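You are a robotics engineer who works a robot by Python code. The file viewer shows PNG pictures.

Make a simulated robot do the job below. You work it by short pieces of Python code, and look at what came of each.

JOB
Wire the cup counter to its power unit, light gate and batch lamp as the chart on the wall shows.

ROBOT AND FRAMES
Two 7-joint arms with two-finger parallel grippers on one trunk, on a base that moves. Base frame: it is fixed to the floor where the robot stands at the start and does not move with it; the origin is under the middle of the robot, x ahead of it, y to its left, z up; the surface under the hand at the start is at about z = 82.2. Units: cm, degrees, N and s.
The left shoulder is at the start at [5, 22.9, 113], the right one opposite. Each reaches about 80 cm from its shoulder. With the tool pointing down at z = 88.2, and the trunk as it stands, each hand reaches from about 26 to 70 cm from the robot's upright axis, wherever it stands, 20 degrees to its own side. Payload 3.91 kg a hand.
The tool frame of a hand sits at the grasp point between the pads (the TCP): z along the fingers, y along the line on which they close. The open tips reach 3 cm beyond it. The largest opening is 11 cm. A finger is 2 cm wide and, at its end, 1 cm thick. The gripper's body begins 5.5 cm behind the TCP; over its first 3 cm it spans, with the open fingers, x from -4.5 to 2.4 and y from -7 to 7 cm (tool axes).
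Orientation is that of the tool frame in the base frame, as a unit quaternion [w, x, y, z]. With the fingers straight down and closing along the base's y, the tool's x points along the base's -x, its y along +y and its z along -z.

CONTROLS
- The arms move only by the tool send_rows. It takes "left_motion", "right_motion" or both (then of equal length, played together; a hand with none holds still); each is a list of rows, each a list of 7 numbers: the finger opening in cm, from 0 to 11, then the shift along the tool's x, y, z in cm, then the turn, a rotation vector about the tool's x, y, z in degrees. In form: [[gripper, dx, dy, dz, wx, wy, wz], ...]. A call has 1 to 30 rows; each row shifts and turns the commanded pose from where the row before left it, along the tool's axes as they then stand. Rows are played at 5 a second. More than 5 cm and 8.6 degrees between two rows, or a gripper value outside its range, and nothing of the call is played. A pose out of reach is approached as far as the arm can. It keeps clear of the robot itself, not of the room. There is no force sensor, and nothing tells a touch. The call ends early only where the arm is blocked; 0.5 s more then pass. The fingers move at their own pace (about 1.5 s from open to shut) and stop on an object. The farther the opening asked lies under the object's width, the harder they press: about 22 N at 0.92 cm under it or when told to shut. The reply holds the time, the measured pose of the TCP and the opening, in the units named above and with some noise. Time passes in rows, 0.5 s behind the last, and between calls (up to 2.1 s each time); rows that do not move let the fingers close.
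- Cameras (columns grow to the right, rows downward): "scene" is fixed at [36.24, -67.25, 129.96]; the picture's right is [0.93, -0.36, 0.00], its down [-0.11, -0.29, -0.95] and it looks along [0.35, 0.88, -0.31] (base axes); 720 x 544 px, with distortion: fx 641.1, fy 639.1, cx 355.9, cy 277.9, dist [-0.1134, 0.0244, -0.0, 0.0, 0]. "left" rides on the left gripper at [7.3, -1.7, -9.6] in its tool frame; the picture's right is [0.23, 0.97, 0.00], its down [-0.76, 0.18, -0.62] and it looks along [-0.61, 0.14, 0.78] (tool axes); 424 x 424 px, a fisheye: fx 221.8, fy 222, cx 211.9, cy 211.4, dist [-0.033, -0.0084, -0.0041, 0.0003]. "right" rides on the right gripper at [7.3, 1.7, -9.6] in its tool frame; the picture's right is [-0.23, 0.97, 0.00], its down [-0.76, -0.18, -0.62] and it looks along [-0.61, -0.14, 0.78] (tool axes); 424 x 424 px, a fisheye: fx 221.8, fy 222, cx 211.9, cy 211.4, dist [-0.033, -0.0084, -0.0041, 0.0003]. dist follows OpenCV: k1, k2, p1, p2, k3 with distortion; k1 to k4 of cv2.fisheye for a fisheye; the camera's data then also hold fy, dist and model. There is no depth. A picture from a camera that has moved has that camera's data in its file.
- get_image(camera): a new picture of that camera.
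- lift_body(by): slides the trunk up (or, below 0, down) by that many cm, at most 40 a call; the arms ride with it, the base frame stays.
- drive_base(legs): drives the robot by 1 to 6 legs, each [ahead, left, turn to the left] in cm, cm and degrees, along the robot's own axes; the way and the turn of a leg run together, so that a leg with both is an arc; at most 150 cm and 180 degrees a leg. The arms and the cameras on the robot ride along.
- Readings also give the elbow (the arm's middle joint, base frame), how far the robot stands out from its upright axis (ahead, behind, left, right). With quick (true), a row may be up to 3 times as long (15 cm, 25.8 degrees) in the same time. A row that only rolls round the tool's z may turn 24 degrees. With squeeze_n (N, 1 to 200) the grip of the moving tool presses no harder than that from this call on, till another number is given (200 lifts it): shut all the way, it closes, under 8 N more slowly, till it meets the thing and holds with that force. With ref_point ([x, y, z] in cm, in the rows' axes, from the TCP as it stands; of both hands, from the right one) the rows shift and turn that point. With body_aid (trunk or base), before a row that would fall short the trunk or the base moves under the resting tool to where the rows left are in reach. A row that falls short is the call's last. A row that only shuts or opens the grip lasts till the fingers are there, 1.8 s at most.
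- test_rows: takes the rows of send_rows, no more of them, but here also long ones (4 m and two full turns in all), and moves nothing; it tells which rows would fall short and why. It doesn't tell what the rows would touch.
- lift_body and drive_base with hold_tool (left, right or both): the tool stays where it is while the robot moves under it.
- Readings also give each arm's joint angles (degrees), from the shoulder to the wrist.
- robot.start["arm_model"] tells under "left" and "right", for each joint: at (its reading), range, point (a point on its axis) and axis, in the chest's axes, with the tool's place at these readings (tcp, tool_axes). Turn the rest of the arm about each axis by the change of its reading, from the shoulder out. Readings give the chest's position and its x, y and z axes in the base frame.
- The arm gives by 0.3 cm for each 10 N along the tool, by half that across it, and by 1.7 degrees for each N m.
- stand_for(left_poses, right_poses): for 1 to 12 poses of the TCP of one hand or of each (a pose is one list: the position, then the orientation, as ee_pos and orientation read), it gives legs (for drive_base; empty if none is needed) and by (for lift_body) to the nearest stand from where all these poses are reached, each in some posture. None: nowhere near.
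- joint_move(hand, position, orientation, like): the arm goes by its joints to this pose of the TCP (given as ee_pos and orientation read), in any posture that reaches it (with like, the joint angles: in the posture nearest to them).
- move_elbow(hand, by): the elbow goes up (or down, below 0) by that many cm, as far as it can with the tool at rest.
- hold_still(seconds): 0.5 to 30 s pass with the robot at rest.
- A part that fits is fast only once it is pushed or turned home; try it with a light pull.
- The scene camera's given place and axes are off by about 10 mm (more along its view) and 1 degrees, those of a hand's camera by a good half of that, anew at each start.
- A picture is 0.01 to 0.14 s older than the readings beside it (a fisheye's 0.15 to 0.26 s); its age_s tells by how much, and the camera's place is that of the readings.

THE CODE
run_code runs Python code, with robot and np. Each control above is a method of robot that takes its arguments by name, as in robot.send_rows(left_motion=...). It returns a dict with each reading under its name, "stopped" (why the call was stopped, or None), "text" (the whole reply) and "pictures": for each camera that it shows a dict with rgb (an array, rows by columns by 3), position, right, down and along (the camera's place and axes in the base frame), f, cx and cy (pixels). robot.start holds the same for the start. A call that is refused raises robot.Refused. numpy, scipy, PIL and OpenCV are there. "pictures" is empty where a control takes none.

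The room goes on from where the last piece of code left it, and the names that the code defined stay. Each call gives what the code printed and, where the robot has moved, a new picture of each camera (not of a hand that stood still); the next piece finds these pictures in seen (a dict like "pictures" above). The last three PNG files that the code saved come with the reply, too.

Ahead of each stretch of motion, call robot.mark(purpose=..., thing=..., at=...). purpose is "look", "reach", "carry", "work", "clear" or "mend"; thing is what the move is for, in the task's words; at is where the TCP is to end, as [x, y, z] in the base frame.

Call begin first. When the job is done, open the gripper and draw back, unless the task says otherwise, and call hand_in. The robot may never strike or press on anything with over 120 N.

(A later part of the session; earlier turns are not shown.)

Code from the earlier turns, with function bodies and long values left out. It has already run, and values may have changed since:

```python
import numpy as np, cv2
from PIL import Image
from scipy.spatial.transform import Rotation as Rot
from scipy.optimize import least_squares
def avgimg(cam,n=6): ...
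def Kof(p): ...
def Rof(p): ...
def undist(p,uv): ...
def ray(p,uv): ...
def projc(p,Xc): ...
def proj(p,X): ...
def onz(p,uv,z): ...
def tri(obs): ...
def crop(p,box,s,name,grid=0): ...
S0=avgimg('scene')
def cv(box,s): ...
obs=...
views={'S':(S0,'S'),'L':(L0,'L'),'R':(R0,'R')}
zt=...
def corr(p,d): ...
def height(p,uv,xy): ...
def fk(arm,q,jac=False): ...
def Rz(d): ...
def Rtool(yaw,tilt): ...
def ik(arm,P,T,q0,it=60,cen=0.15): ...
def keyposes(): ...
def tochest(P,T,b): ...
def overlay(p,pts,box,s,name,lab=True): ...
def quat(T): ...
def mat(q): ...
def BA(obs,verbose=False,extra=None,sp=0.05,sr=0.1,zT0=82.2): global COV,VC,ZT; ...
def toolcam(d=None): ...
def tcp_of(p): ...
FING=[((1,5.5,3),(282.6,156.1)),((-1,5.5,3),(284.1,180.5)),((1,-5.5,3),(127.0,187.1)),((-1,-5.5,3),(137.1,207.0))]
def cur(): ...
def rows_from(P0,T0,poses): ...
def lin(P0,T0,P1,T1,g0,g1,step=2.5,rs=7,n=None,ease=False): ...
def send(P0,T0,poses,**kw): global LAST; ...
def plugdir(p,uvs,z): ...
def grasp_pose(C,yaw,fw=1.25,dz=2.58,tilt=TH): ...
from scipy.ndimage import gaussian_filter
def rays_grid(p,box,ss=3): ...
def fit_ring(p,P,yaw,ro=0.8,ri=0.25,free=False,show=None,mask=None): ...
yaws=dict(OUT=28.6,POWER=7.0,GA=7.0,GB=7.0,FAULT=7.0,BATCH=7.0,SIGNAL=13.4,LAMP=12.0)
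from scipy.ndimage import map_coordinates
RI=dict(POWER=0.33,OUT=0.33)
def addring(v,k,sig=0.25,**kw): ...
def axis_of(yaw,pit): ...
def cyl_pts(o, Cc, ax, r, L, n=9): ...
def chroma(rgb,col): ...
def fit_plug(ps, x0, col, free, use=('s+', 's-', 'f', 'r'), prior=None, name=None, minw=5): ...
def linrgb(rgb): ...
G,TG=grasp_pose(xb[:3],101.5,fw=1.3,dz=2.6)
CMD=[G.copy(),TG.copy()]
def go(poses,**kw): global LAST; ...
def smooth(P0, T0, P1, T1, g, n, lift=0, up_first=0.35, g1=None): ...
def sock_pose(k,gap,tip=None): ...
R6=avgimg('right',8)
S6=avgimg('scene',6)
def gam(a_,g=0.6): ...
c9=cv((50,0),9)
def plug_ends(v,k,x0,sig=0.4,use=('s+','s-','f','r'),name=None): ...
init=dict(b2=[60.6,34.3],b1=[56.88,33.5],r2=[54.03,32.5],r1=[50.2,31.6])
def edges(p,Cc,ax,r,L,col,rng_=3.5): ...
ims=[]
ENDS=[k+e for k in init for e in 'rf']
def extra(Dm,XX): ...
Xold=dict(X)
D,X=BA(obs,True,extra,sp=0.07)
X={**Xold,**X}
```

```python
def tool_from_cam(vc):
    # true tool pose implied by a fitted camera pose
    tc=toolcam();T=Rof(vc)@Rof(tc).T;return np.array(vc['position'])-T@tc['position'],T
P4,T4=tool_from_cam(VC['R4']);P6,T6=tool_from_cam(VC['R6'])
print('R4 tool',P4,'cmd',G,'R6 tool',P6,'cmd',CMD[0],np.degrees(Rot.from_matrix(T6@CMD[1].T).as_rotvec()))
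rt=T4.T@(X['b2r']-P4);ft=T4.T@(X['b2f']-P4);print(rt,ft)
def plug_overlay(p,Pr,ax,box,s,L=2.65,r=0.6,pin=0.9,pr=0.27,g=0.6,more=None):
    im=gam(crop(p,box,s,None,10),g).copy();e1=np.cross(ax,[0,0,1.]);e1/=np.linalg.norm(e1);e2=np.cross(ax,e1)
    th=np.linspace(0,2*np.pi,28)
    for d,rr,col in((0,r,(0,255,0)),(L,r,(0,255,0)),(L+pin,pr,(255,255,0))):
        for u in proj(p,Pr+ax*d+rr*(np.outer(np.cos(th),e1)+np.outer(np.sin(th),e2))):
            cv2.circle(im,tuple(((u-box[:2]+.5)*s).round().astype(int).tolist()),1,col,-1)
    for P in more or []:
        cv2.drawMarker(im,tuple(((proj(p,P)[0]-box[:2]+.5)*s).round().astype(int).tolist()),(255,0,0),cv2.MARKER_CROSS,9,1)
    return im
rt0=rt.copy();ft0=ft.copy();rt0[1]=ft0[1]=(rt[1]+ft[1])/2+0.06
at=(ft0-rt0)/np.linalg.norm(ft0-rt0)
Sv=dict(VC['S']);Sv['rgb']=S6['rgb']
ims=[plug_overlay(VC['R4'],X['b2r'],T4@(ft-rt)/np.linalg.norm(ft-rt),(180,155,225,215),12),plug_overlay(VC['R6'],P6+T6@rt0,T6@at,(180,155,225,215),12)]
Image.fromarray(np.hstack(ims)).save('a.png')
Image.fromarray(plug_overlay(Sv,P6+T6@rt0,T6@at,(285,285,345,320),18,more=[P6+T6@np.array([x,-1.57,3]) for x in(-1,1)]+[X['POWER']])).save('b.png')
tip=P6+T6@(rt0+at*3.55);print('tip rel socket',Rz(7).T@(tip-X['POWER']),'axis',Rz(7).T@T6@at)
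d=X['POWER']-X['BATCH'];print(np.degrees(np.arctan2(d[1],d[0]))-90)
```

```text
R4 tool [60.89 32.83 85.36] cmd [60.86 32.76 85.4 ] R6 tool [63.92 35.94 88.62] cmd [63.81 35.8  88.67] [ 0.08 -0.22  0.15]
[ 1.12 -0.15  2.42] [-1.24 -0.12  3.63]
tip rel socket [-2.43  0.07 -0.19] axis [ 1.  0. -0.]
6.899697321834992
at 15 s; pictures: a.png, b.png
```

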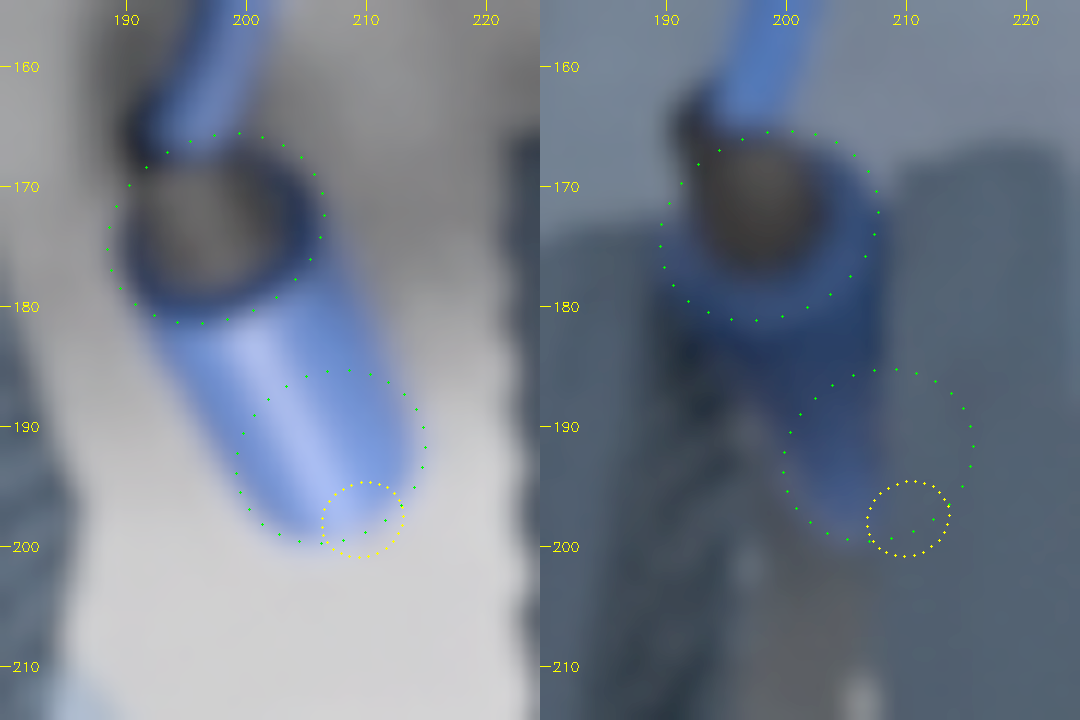

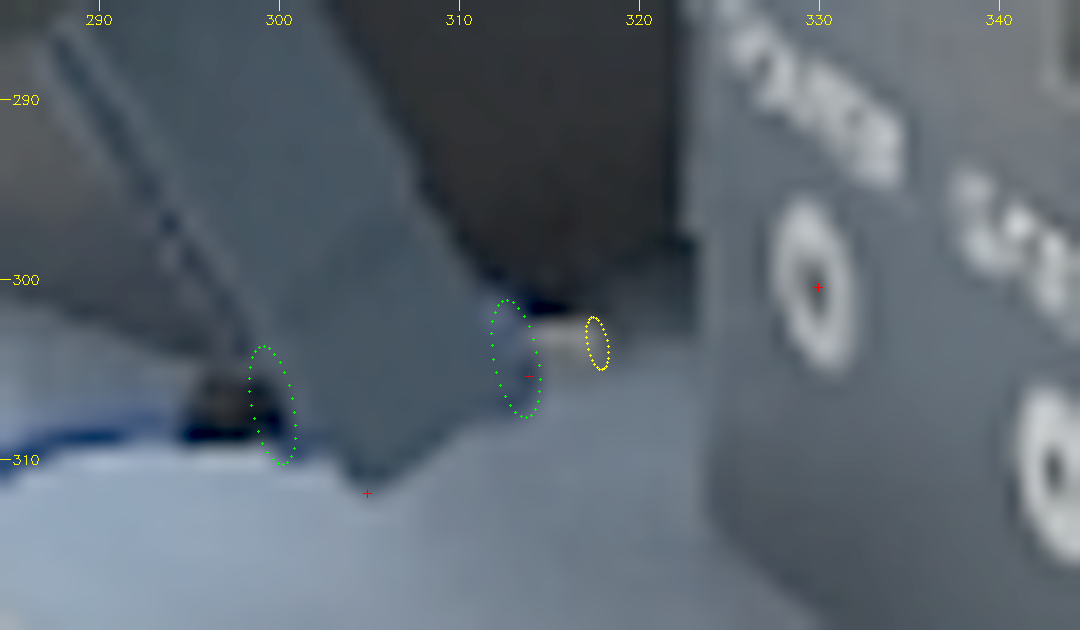

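```python
def shift(v,yaw,n=1,g=0):
    P1=CMD[0]+Rz(yaw)@np.array(v,float);return lin(CMD[0],CMD[1],P1,CMD[1],g,g,n=n,ease=n>2)
robot.mark(purpose='carry',thing='blue lead plug to the counter POWER socket',at=(CMD[0]+Rz(7)@[3.3,-.07,.17]).round(1).tolist())
go(shift([2.13,-0.07,0.18],6.9,3))
R7=avgimg('right',8);S7=avgimg('scene',8)
def locate(p,ks,sp=0.08,sr=0.12):
    vc=corr(p,D['R']);uv={}
    for it in range(2):
        for k in ks: uv[k]=fit_ring(vc,X[k],yaws[k],ro=0.89,ri=RI.get(k,0.25))[0]
        f=lambda e:np.r_[((proj(corr(p,D['R']+e),np.array([X[k] for k in ks]))-np.array([uv[k] for k in ks]))/0.2).ravel(),e[:3]/sp,e[3:]/sr]
        s=least_squares(f,np.zeros(6));vc=corr(p,D['R']+s.x)
    print('view offset',s.x,'res',s.fun[:-6]*.2)
    return vc
def report(vc,Simg,k,rt,at,L=2.65,pin=0.9,pr=0.27,r=0.6):
    P,T=tool_from_cam(vc);tip=P+T@(rt+at*(L+pin))
    print('tool-cmd',P-CMD[0],'tip rel socket',Rz(yaws[k]).T@(tip-X[k]),'axis',Rz(yaws[k]).T@T@at)
    Sv=dict(VC['S']);Sv['rgb']=Simg['rgb'];c0=proj(Sv,X[k])[0].astype(int);box=(c0[0]-38,c0[1]-16,c0[0]+12,c0[1]+19)
    A=plug_overlay(Sv,P+T@rt,T@at,box,14,L,r,pin,pr,more=[X[k]]);B=gam(crop(Sv,box,14,None,10))
    Image.fromarray(np.vstack([A,B])).save('b.png')
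    Image.fromarray(plug_overlay(vc,P+T@rt,T@at,(150,150,260,250),9,L,r,pin,pr,more=[X[k]])).save('a.png')
v7=locate(R7,['OUT','GB','FAULT','BATCH'])
report(v7,S7,'POWER',rt0,at)
```

```text
t 16.5 stopped None grip 1.14 q [80.6, 13.5, -89.6, 72.9, 56.5, -74.3, 68.7] elbow [45.8, 7.23, 108.28] chest [5.77, 27.85, 113.19]
 cmd [65.94 35.99 88.85] pic err [ 0.22 -0.06  0.04] read err [ 0.22  0.01 -0.08] rot err [ 0.18 -0.18  0.01] [ 0.11 -0.34 -0.02]
view offset [ 0.12 -0.09 -0.11  0.05 -0.1   0.07] res [ 0.02 -0.    0.29 -0.02  0.   -0.07 -0.42  0.05]
tool-cmd [0.09 0.05 0.  ] tip rel socket [-0.33 -0.1   0.03] axis [ 1. -0. -0.]
at 16 s; pictures: scene, right, b.png, a.png
```

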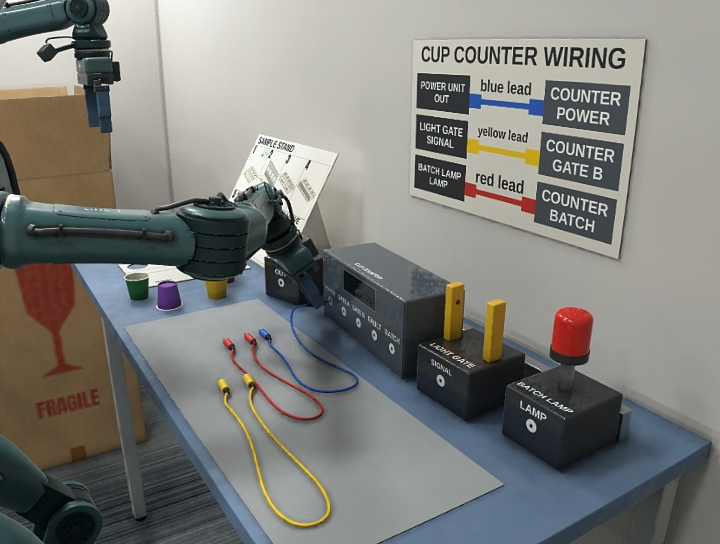

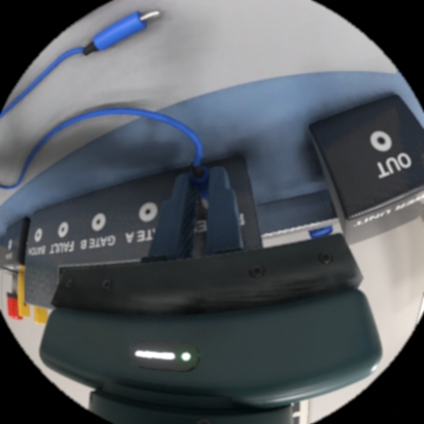

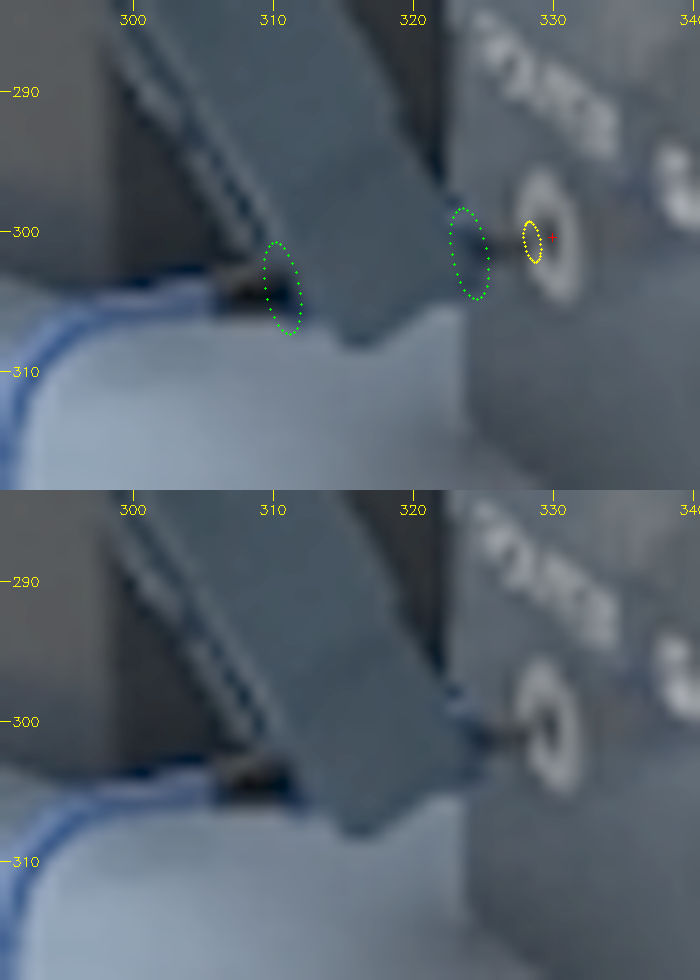

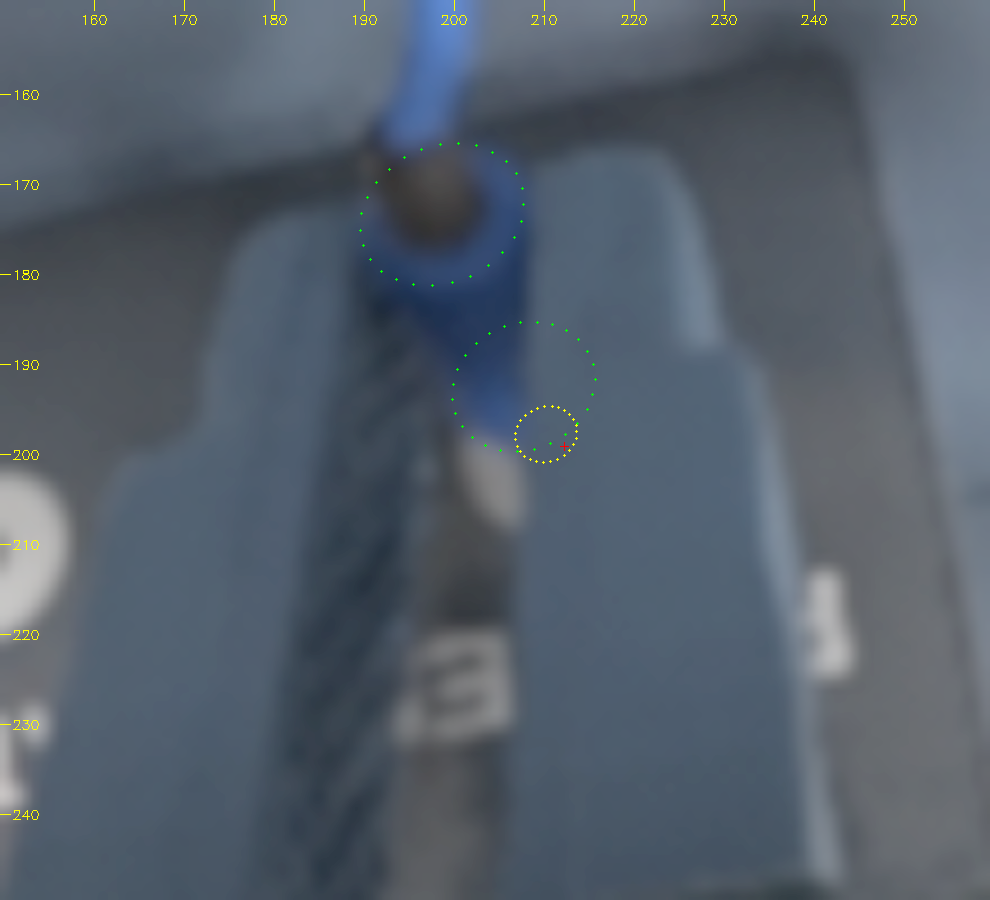

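```python
views['R7']=(R7,'R');VC['R7']=v7
for k in ['OUT','GA','GB','FAULT','BATCH']: addring('R7',k)
Xold=dict(X)
D,X=BA(obs,False,extra,sp=0.08,sr=0.12);X={**Xold,**X}
def regrip(v,k,dy):
    P4,T4=tool_from_cam(VC[v]);rt=T4.T@(X[k+'r']-P4);ft=T4.T@(X[k+'f']-P4)
    rt[1]=ft[1]=(rt[1]+ft[1])/2+dy;return rt,(ft-rt)/np.linalg.norm(ft-rt)
rt0,at=regrip('R4','b2',0.06);print(rt0,at)
for v in ['R6','R7']:
    P,T=tool_from_cam(VC[v]);print(v,P,Rz(7).T@(P+T@(rt0+at*3.55)-X['POWER']))
def ringpts(k,ro=0.89):
    th=np.linspace(0,2*np.pi,24);return list(X[k]+ro*(np.outer(np.cos(th),Rz(yaws[k])@[0,1,0])+np.outer(np.sin(th),[0,0,1])))
P,T=tool_from_cam(VC['R7'])
Image.fromarray(plug_overlay(VC['R7'],P+T@rt0,T@at,(135,160,230,230),12,more=ringpts('POWER')+ringpts('GA'))).save('a.png')
```

```text
R7 OUT [380.69 140.36] [-0.   -0.    0.98] 3.6
R7 GA [147.42 211.64] [-0.05  0.01  1.06] 5.9
R7 GB [ 97.95 221.59] [-0.04 -0.    0.97] 3.2
R7 FAULT [ 62.56 229.24] [0.   0.01 0.96] 2.6
R7 BATCH [ 37.79 234.74] [0.11 0.01 0.98] 2.3
D [[ 0.53 -0.1   0.   -1.7  -1.04 -0.22]
 [-0.19  0.22 -0.56 -0.53  0.57 -0.04]
 [ 0.63 -0.1  -0.63 -0.19 -0.33 -0.37]] sd R [0.07 0.05 0.08 0.11 0.14 0.13] zT 82.304 cost 32.9
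[ 1.16 -0.06  2.36] [-0.89  0.    0.46]
R6 [63.98 35.86 88.62] [-2.45  0.08 -0.18]
R7 [66.09 35.98 88.84] [-0.34 -0.07  0.03]
at 16 s; pictures: a.png
```

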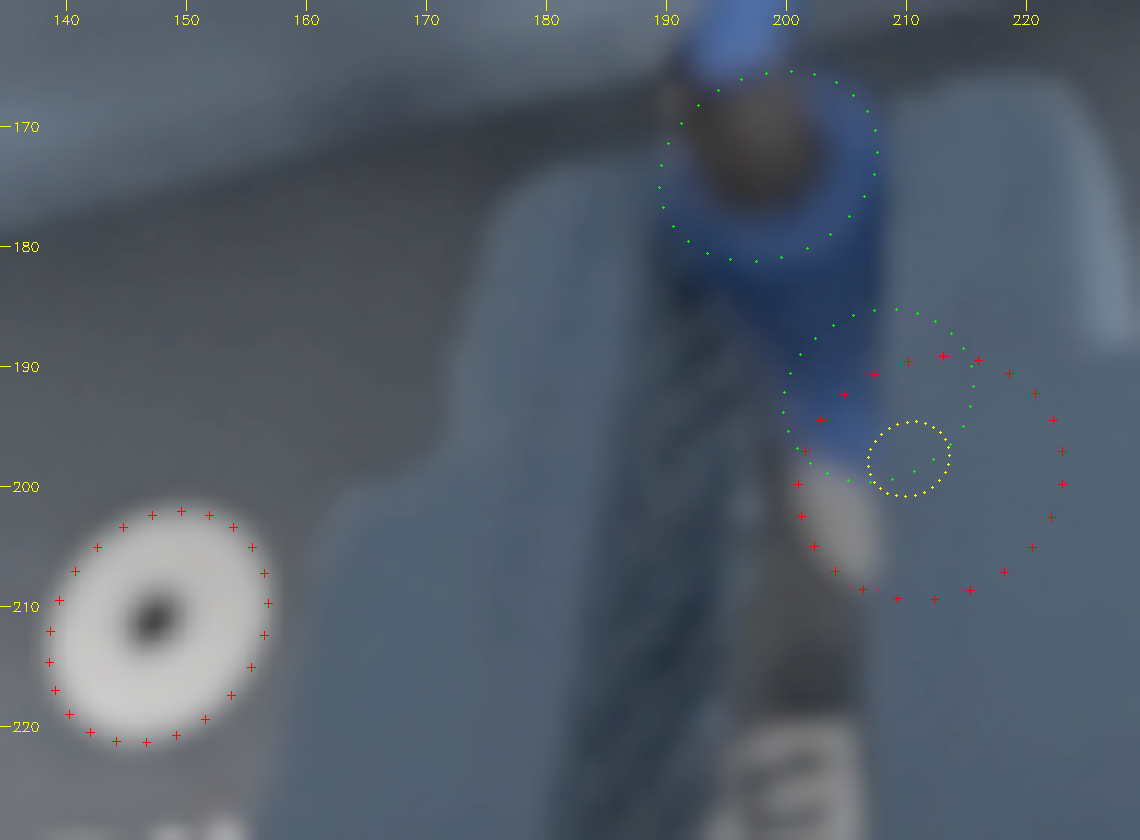

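```python
robot.mark(purpose='work',thing='push the blue plug into the counter POWER socket',at=(CMD[0]+Rz(7)@[1.3,.06,-.02]).round(1).tolist())
p1=CMD[0]+Rz(6.9)@[0.2,0.06,-0.02]
poses=[(0,p1,CMD[1])]+[(0,p1+Rz(6.9)@[d,0,0],CMD[1]) for d in (0.25,0.5)]
go(poses)
R8=avgimg('right',8);S8=avgimg('scene',8)
v8=locate(R8,['OUT','GA','GB','FAULT','BATCH'])
report(v8,S8,'POWER',rt0,at)
```

```text
t 17.3 stopped None grip 1.14 q [80.6, 12.8, -89.4, 70.9, 56.9, -73.8, 67.3] elbow [46.11, 7.59, 107.95] chest [5.72, 27.85, 113.19]
 cmd [66.63 36.13 88.83] pic err [-0.02  0.08 -0.12] read err [-0.06 -0.08 -0.11] rot err [ 0.26 -0.06  0.08] [ 0.1  -0.12 -0.02]
view offset [-0.1   0.04 -0.07 -0.05 -0.16 -0.05] res [-0.01  0.01 -0.07 -0.04  0.09 -0.   -0.01  0.05 -0.13  0.04]
tool-cmd [-0.08 -0.06 -0.05] tip rel socket [ 0.12 -0.04 -0.04] axis [ 1. -0. -0.]
at 17 s; pictures: scene, right, b.png, a.png
```

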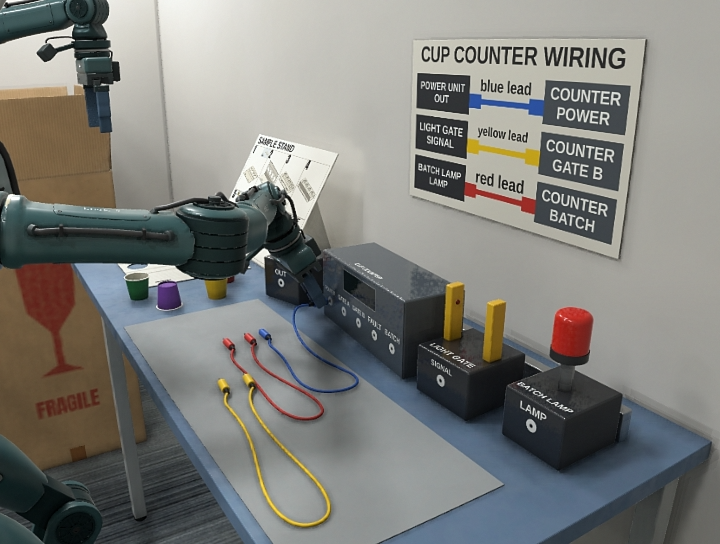

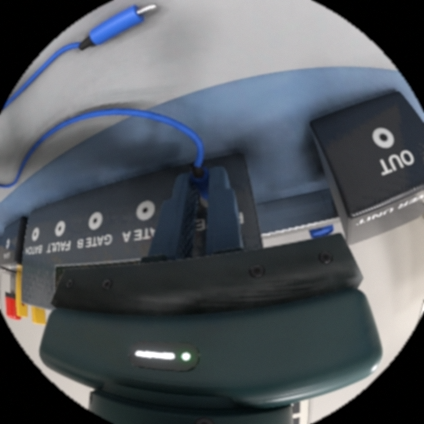

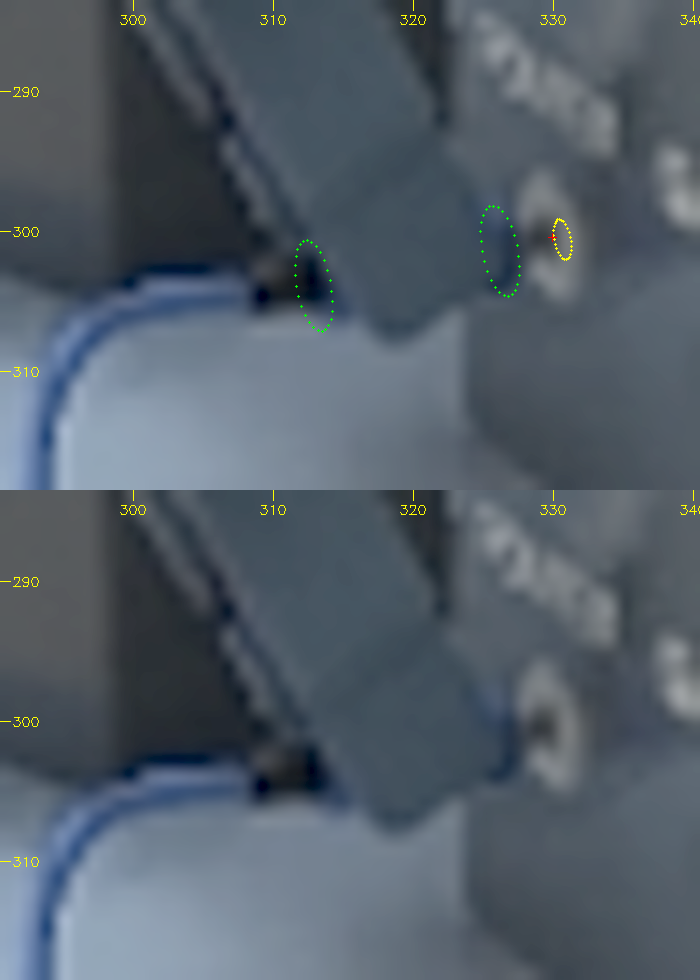

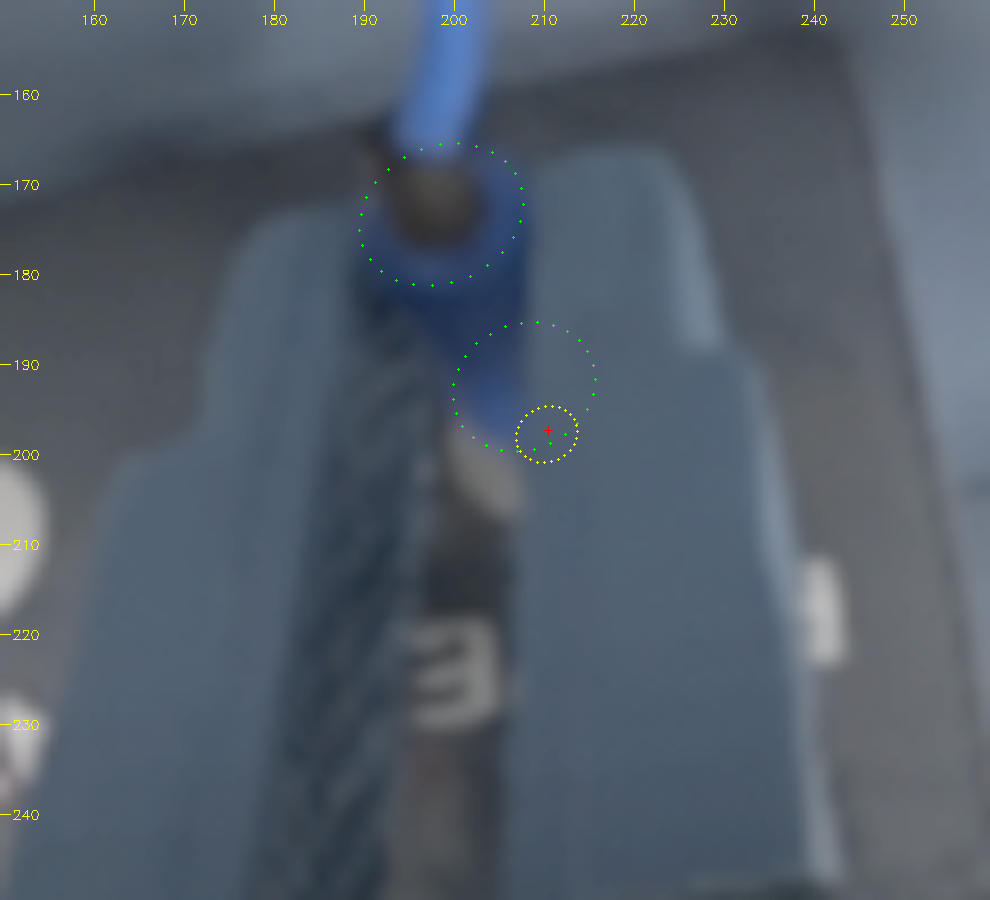

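```python
go(shift([0.25,0.03,0.03],6.9,2))
R9=avgimg('right',8);S9=avgimg('scene',8)
v9=locate(R9,['OUT','GA','GB','FAULT','BATCH'])
report(v9,S9,'POWER',rt0,at)
```

```text
t 17.9 stopped None grip 1.14 q [80.6, 12.6, -89.2, 70.3, 57.2, -73.9, 66.9] elbow [45.68, 7.48, 108.15] chest [5.73, 27.86, 113.18]
 cmd [66.87 36.19 88.86] pic err [-0.22  0.01 -0.15] read err [-0.19  0.03 -0.04] rot err [0.23 0.19 0.11] [0.18 0.02 0.11]
view offset [-0.05  0.09  0.01 -0.08 -0.19  0.  ] res [-0.05  0.05  0.01 -0.03  0.1  -0.02 -0.03  0.03 -0.18  0.04]
tool-cmd [-0.17 -0.1  -0.07] tip rel socket [ 0.27 -0.04 -0.04] axis [ 1.   -0.   -0.01]
at 18 s; pictures: scene, b.png, a.png
```

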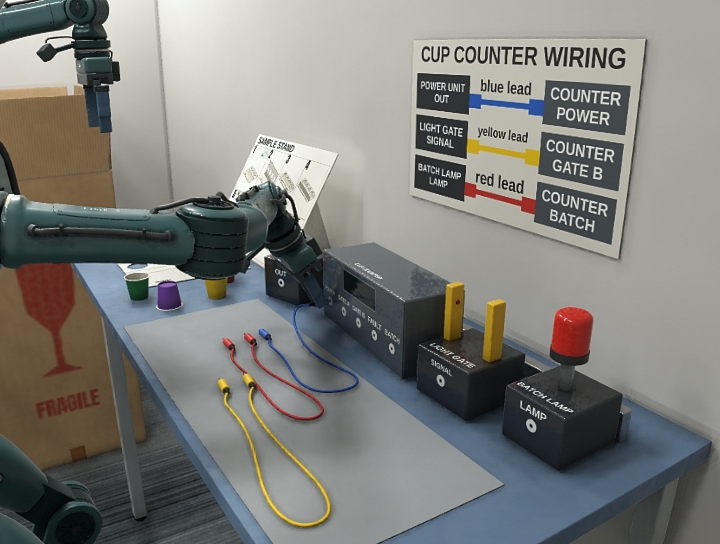

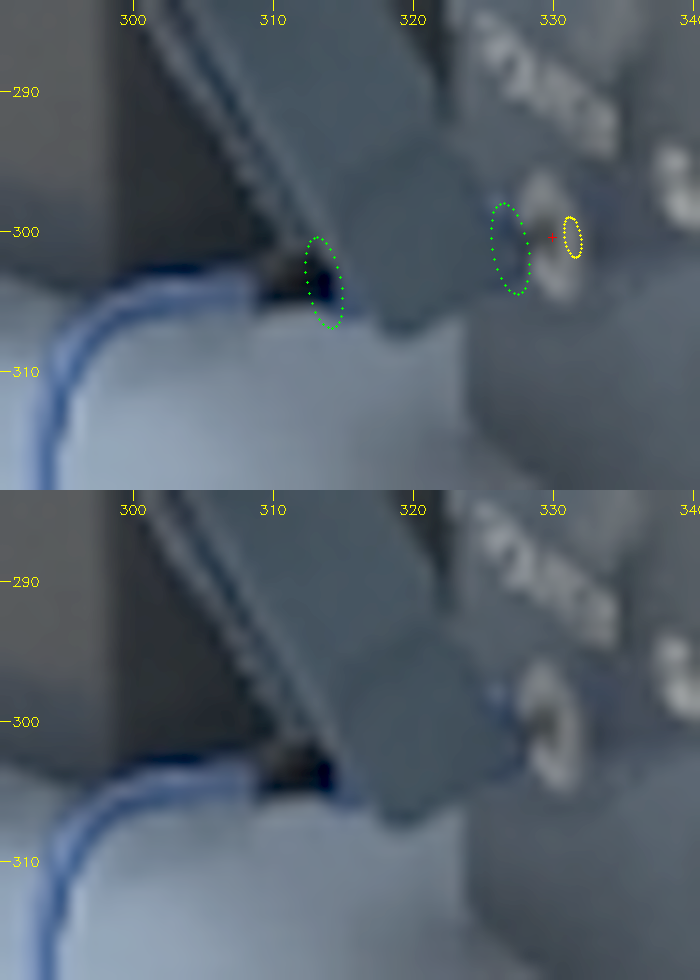

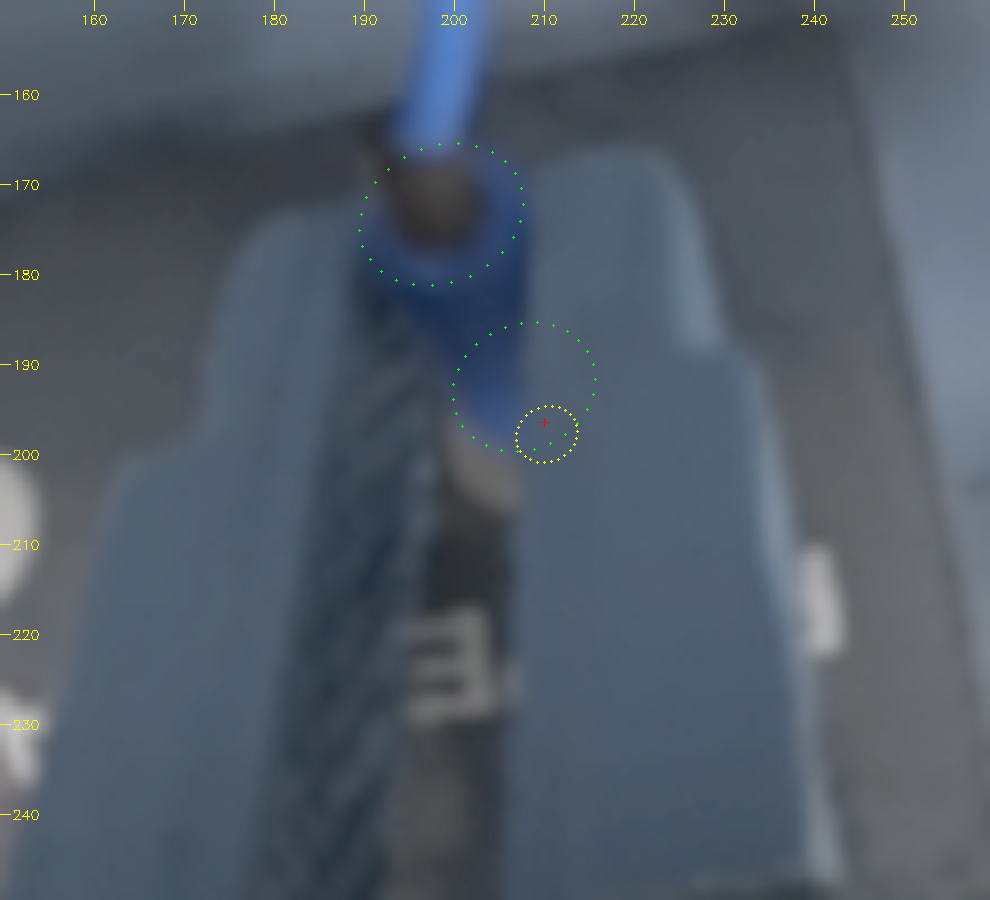

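```python
def scn(S):
    p=dict(VC['S']);p['rgb']=S['rgb'];return p
for nm,S in [('S0',S0),('S7',S7),('S8',S8),('S9',S9)]:
    print(nm,[np.round(fit_ring(scn(S),X[k],yaws[k],ro=0.89)[0],2).tolist() for k in ['GA','GB','BATCH','SIGNAL']])
def track(A,B,box):
    x0,y0,x1,y1=box;a_=gaussian_filter(A['rgb'].astype(float),(0.7,0.7,0));b_=gaussian_filter(B['rgb'].astype(float),(0.7,0.7,0))
    yy,xx=np.mgrid[y0:y1,x0:x1]
    def f(s): return np.concatenate([(map_coordinates(b_[...,c],[yy+s[1],xx+s[0]],order=3)*s[2]-a_[y0:y1,x0:x1,c]).ravel() for c in range(3)])
    return least_squares(f,[.5,0,1],loss='soft_l1',f_scale=3).x
for A,B in((S7,S8),(S8,S9)):
    print(track(A,B,(303,302,321,312)),track(A,B,(290,262,312,282)))
print(proj(VC['S'],X['POWER']+axis_of(7,0))-proj(VC['S'],X['POWER']))
for v in (v7,v8,v9): print(Rz(7).T@(tool_from_cam(v)[0]-X['POWER']))
```

```text
S0 [[343.28, 310.87], [357.91, 322.21], [391.28, 348.17], [440.11, 380.15]]
S7 [[343.34, 310.8], [357.92, 322.19], [391.29, 348.19], [440.11, 380.17]]
S8 [[343.36, 310.79], [357.92, 322.18], [391.29, 348.2], [440.11, 380.17]]
S9 [[343.36, 310.79], [357.93, 322.19], [391.29, 348.2], [440.11, 380.17]]
[ 2.43 -0.45  1.03] [ 2.87 -0.43  1.01]
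[ 0.5  -0.16  1.01] [ 0.55 -0.26  0.99]
[[ 4.93 -0.94]]
[-3.94  0.04  2.64]
[-3.47  0.02  2.6 ]
[-3.32  0.02  2.62]
at 18 s; pictures: none, as the robot has not moved
```

```python
go(shift([0.4,-0.03,0.0],6.9,2))
R10=avgimg('right',8);S10=avgimg('scene',8)
v10=locate(R10,['OUT','GA','GB','FAULT','BATCH'],sp=0.12,sr=0.15)
report(v10,S10,'POWER',rt0,at)
```

```text
t 18.4 stopped None grip 1.14 q [80.6, 12.2, -89.2, 69.5, 57.4, -73.8, 66.4] elbow [45.65, 8.04, 108.21] chest [5.59, 27.87, 113.24]
 cmd [67.27 36.21 88.86] pic err [-0.49  0.14 -0.06] read err [-0.3   0.03 -0.07] rot err [0.04 0.4  0.12] [0.06 0.13 0.09]
view offset [-0.19  0.05  0.03 -0.01 -0.15  0.09] res [-0.01  0.03 -0.09 -0.02  0.1   0.01  0.01  0.03 -0.07 -0.05]
tool-cmd [-0.46 -0.09 -0.05] tip rel socket [ 0.36 -0.03 -0.04] axis [ 1.   -0.   -0.01]
at 18 s; pictures: scene, b.png, a.png
```

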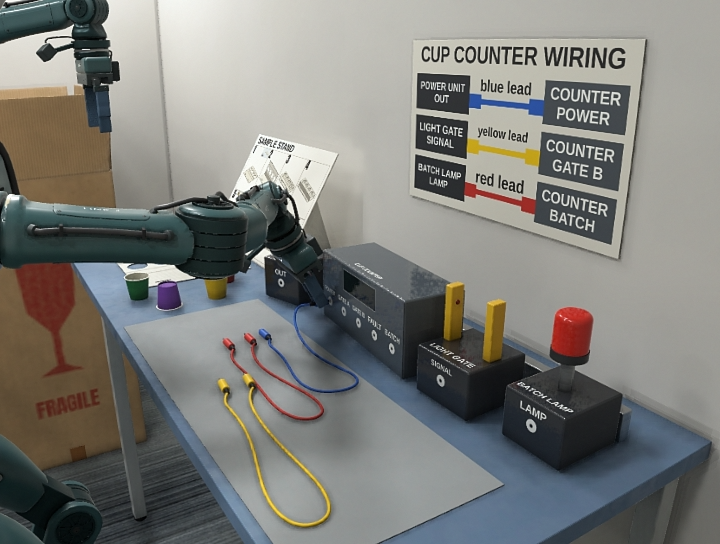

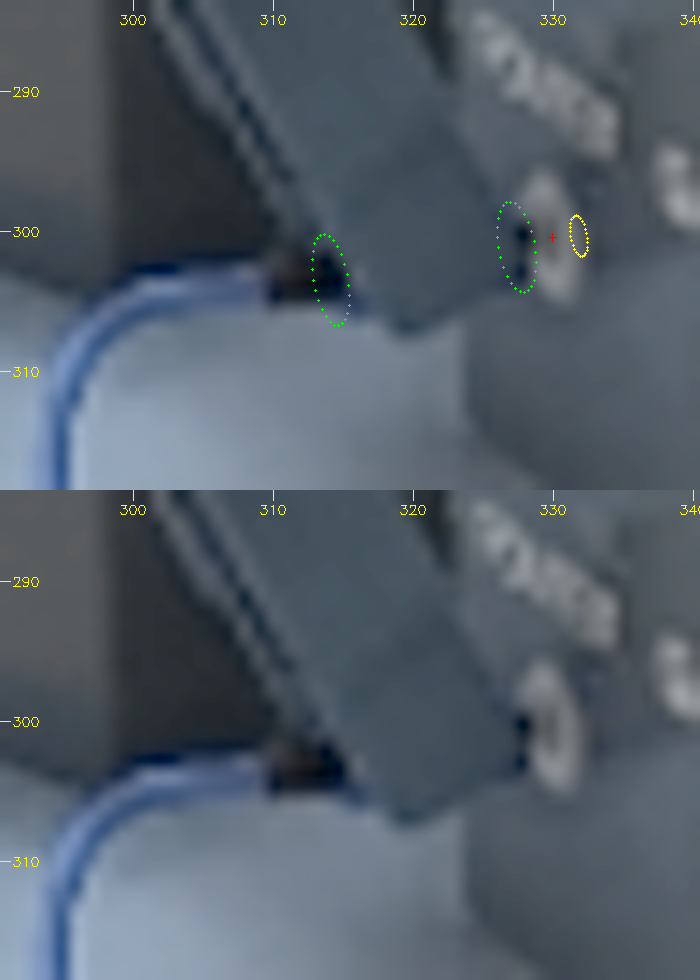

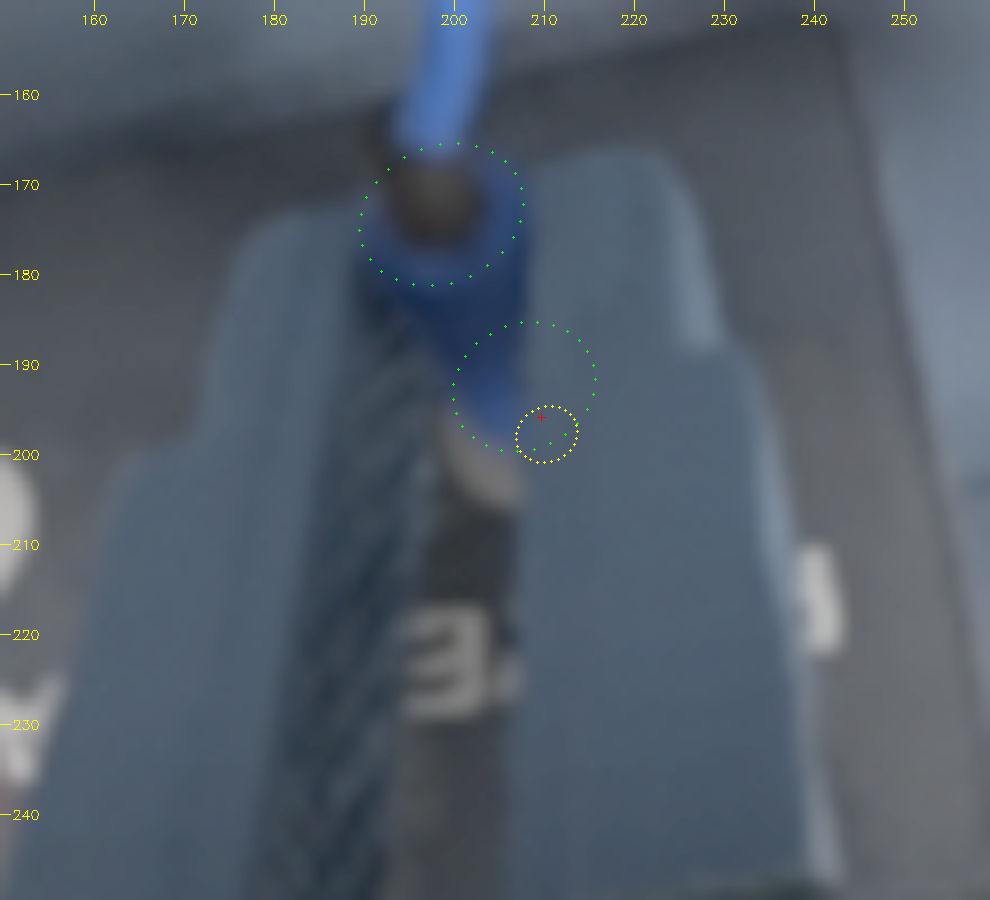

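```python
for A,B in((R7,R8),(R7,R9),(R7,R10)):
    print('plug rear',track(A,B,(192,168,206,183)),'finger',track(A,B,(212,162,226,172)))
for A,B in((S7,S8),(S8,S9),(S9,S10)):
    print('relief',track(A,B,(304,301,313,308)),'finger',track(A,B,(315,304,323,310)),'body',track(A,B,(290,262,312,282)))
Image.fromarray(np.vstack([np.hstack([gam(crop(q,(300,290,340,312),15,None,10),.7) for q in qq]) for qq in ((S0,S7),(S8,S9),(S10,S10))])).save('a.png')
print(LAST['text'])
```

```text
plug rear [0.11 0.13 1.05] finger [-0.08 -0.21  0.99]
plug rear [0.18 0.12 1.06] finger [-0.07 -0.24  1.01]
plug rear [0.21 0.06 1.06] finger [-0.1  -0.33  1.  ]
relief [ 2.38 -0.6   1.09] finger [ 2.14 -0.45  1.08] body [ 2.87 -0.43  1.01]
relief [ 0.58 -0.17  1.01] finger [ 0.44 -0.16  0.99] body [ 0.55 -0.26  0.99]
relief [ 0.73 -0.29  0.99] finger [ 0.71 -0.1   1.01] body [ 0.75 -0.33  1.01]
t: 18.4
left_ee_pos: [32.74, 63.25, 119.37]
left_orientation: [0.001, -0.1, 0.995, 0.0]
left_grip_width: 11.0
left_joint angles: [-7.7, 128.9, 36.0, 109.2, 135.0, -96.9, 37.6]
left_elbow: [5.53, 75.15, 133.38]
right_ee_pos: [66.97, 36.24, 88.79]
right_orientation: [0.232, -0.06, 0.971, 0.015]
right_grip_width: 1.14
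right_joint angles: [80.6, 12.2, -89.2, 69.5, 57.4, -73.8, 66.4]
right_elbow: [45.65, 8.04, 108.21]
right joints allow a turn about the tool's z of: [150.0, -240.0]
trunk travel left (down, up): [-35.0, 15.3]
robot x, y, heading: [5.63, 27.77, 11.4]
stands out: [63.8, 29.5, 53.8, 33.7]
chest position: [5.59, 27.87, 113.24]
chest axes: [[0.98, 0.1992, 0.0011], [-0.1992, 0.98, 0.0], [-0.001, -0.0002, 1.0]]
at 18 s; pictures: a.png
```

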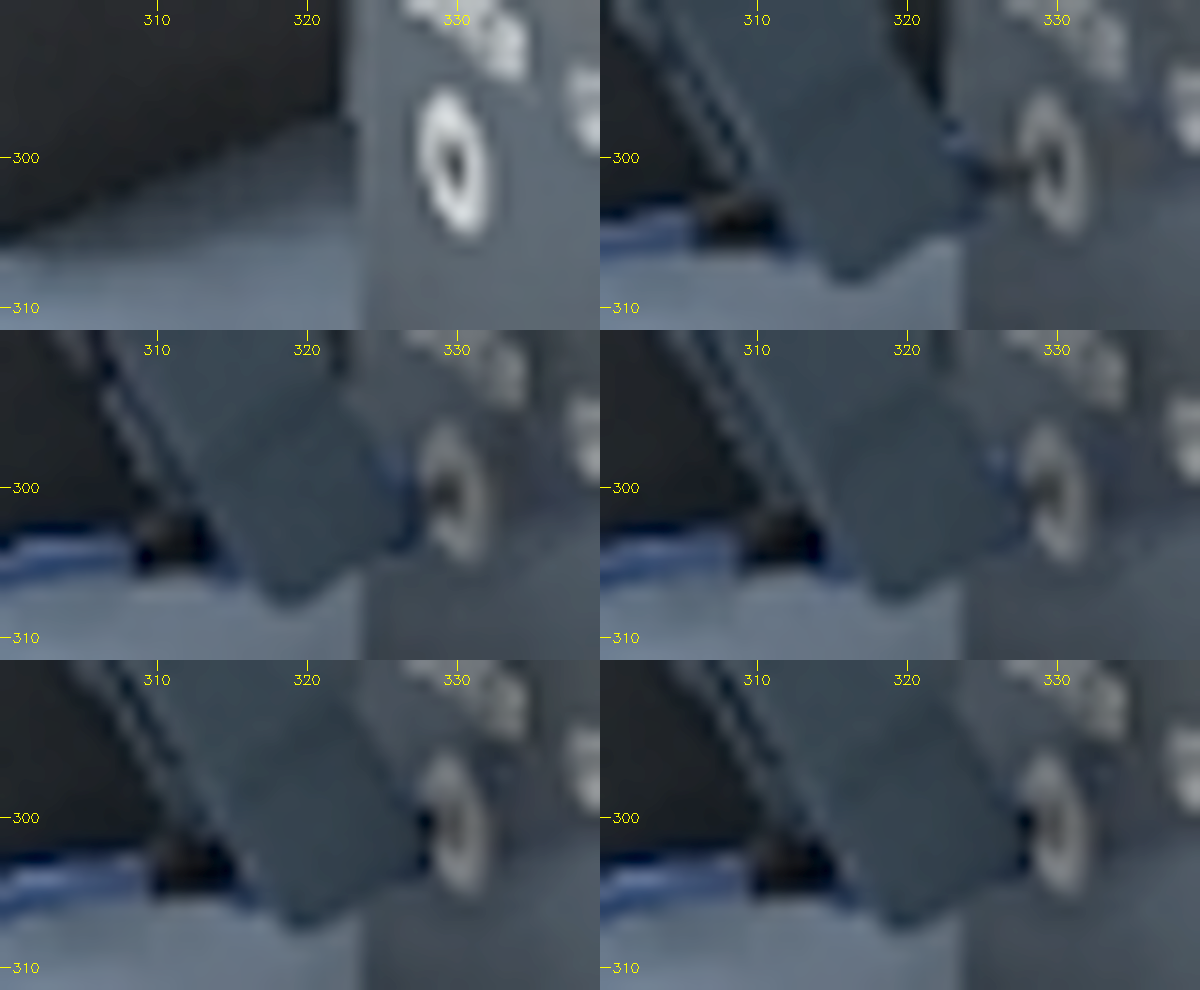

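```python
go(shift([0.4,0,0.0],6.9,2))
R11=avgimg('right',8);S11=avgimg('scene',8)
v11=locate(R11,['OUT','GA','GB','FAULT','BATCH'],sp=0.12,sr=0.15)
report(v11,S11,'POWER',rt0,at)
print('plug rear',track(R7,R11,(192,168,206,183)),'relief',track(S10,S11,(304,301,313,308)))
```

```text
t 19.1 stopped None grip 1.14 q [80.6, 11.7, -88.9, 68.1, 57.6, -73.4, 65.5] elbow [45.74, 8.4, 108.12] chest [5.62, 27.88, 113.23]
 cmd [67.67 36.26 88.86] pic err [-0.32  0.06 -0.11] read err [-0.42 -0.04 -0.13] rot err [0.11 0.49 0.11] [0.06 0.13 0.09]
view offset [-0.1   0.02 -0.12 -0.02 -0.17  0.  ] res [ 0.    0.01 -0.05 -0.01  0.11 -0.03 -0.01  0.03 -0.13  0.01]
tool-cmd [-0.43 -0.08 -0.04] tip rel socket [ 0.79 -0.02 -0.04] axis [ 1.   -0.   -0.01]
plug rear [0.53 0.05 1.1 ] relief [ 1.78 -0.46  1.02]
at 19 s; pictures: scene, right, b.png, a.png
```

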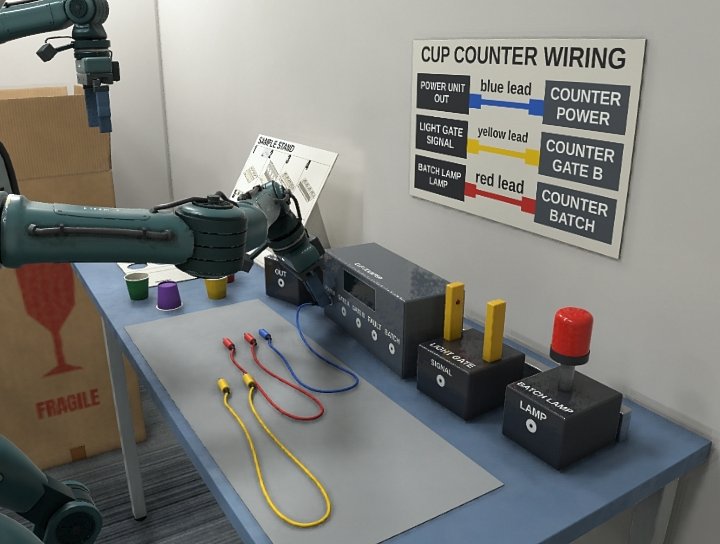

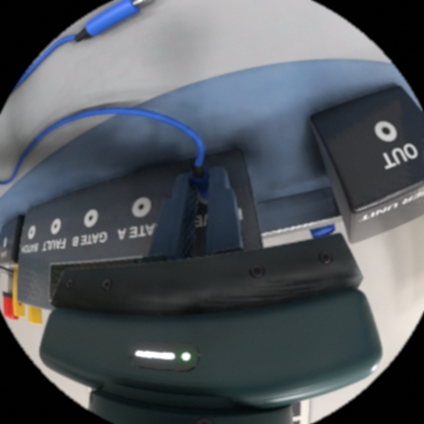

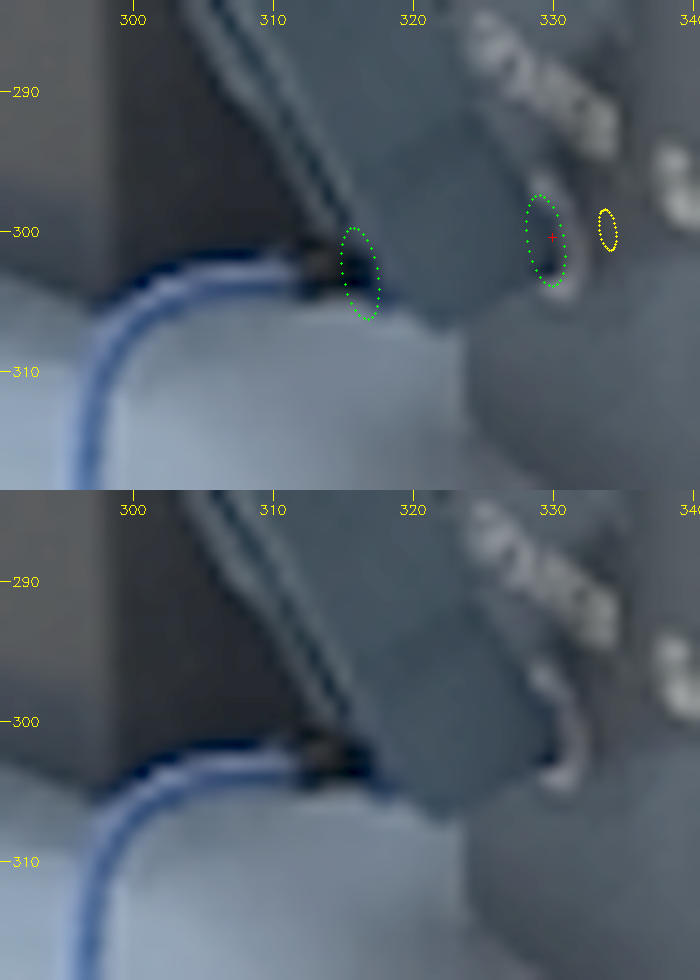

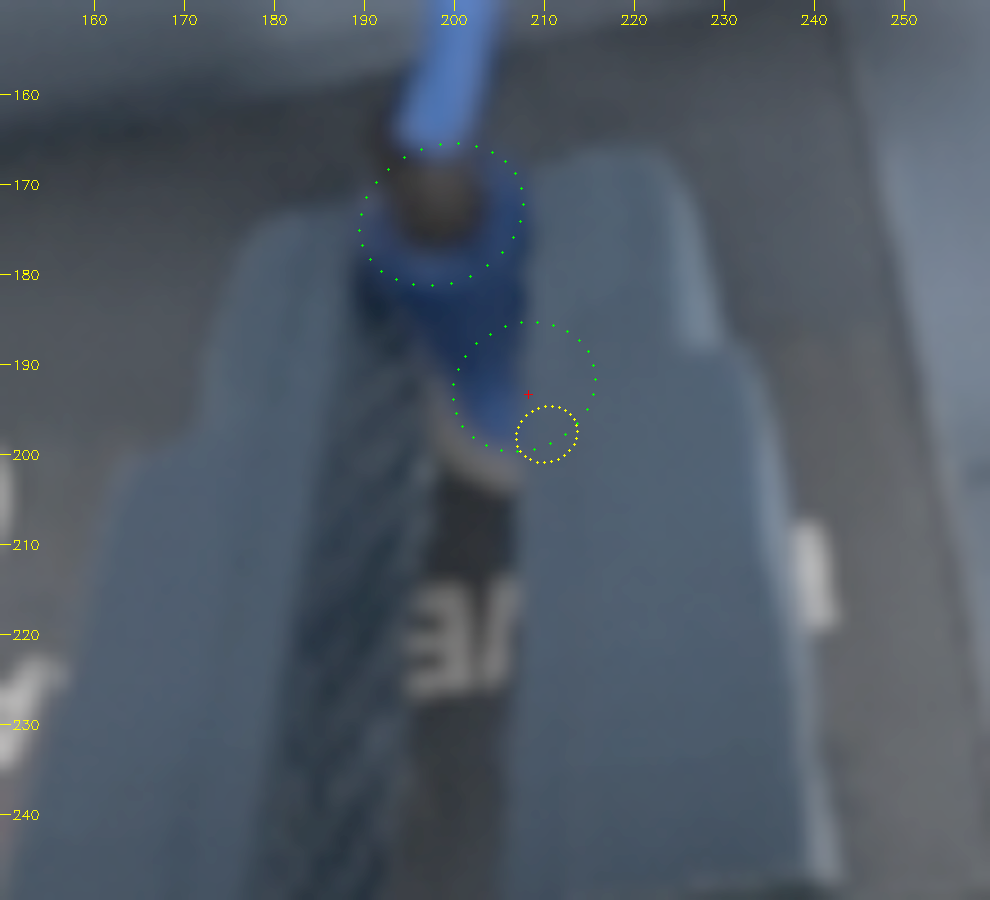

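```python
go(shift([0.4,0,0.0],6.9,2))
R12=avgimg('right',8);S12=avgimg('scene',8)
v12=locate(R12,['OUT','GA','GB','FAULT','BATCH'],sp=0.12,sr=0.15)
report(v12,S12,'POWER',rt0,at)
print('plug rear',track(R7,R12,(192,168,206,183)),'relief',track(S11,S12,(306,301,315,308)))
```

```text
t 19.9 stopped None grip 1.14 q [80.6, 11.2, -88.7, 66.8, 58.1, -73.3, 64.5] elbow [45.61, 8.54, 108.09] chest [5.58, 27.88, 113.23]
 cmd [68.06 36.3  88.86] pic err [-0.57  0.07  0.01] read err [-0.52  0.09 -0.11] rot err [0.09 0.69 0.14] [0.11 0.6  0.23]
view offset [-0.14 -0.03 -0.02  0.03 -0.18  0.01] res [-0.01  0.07 -0.08 -0.16  0.09 -0.03 -0.04  0.06 -0.04  0.09]
tool-cmd [-0.62 -0.1  -0.03] tip rel socket [ 0.99 -0.02 -0.04] axis [ 1.   -0.   -0.02]
plug rear [ 0.58 -0.04  1.09] relief [ 0.77 -0.35  1.03]
at 20 s; pictures: scene, b.png, a.png
```

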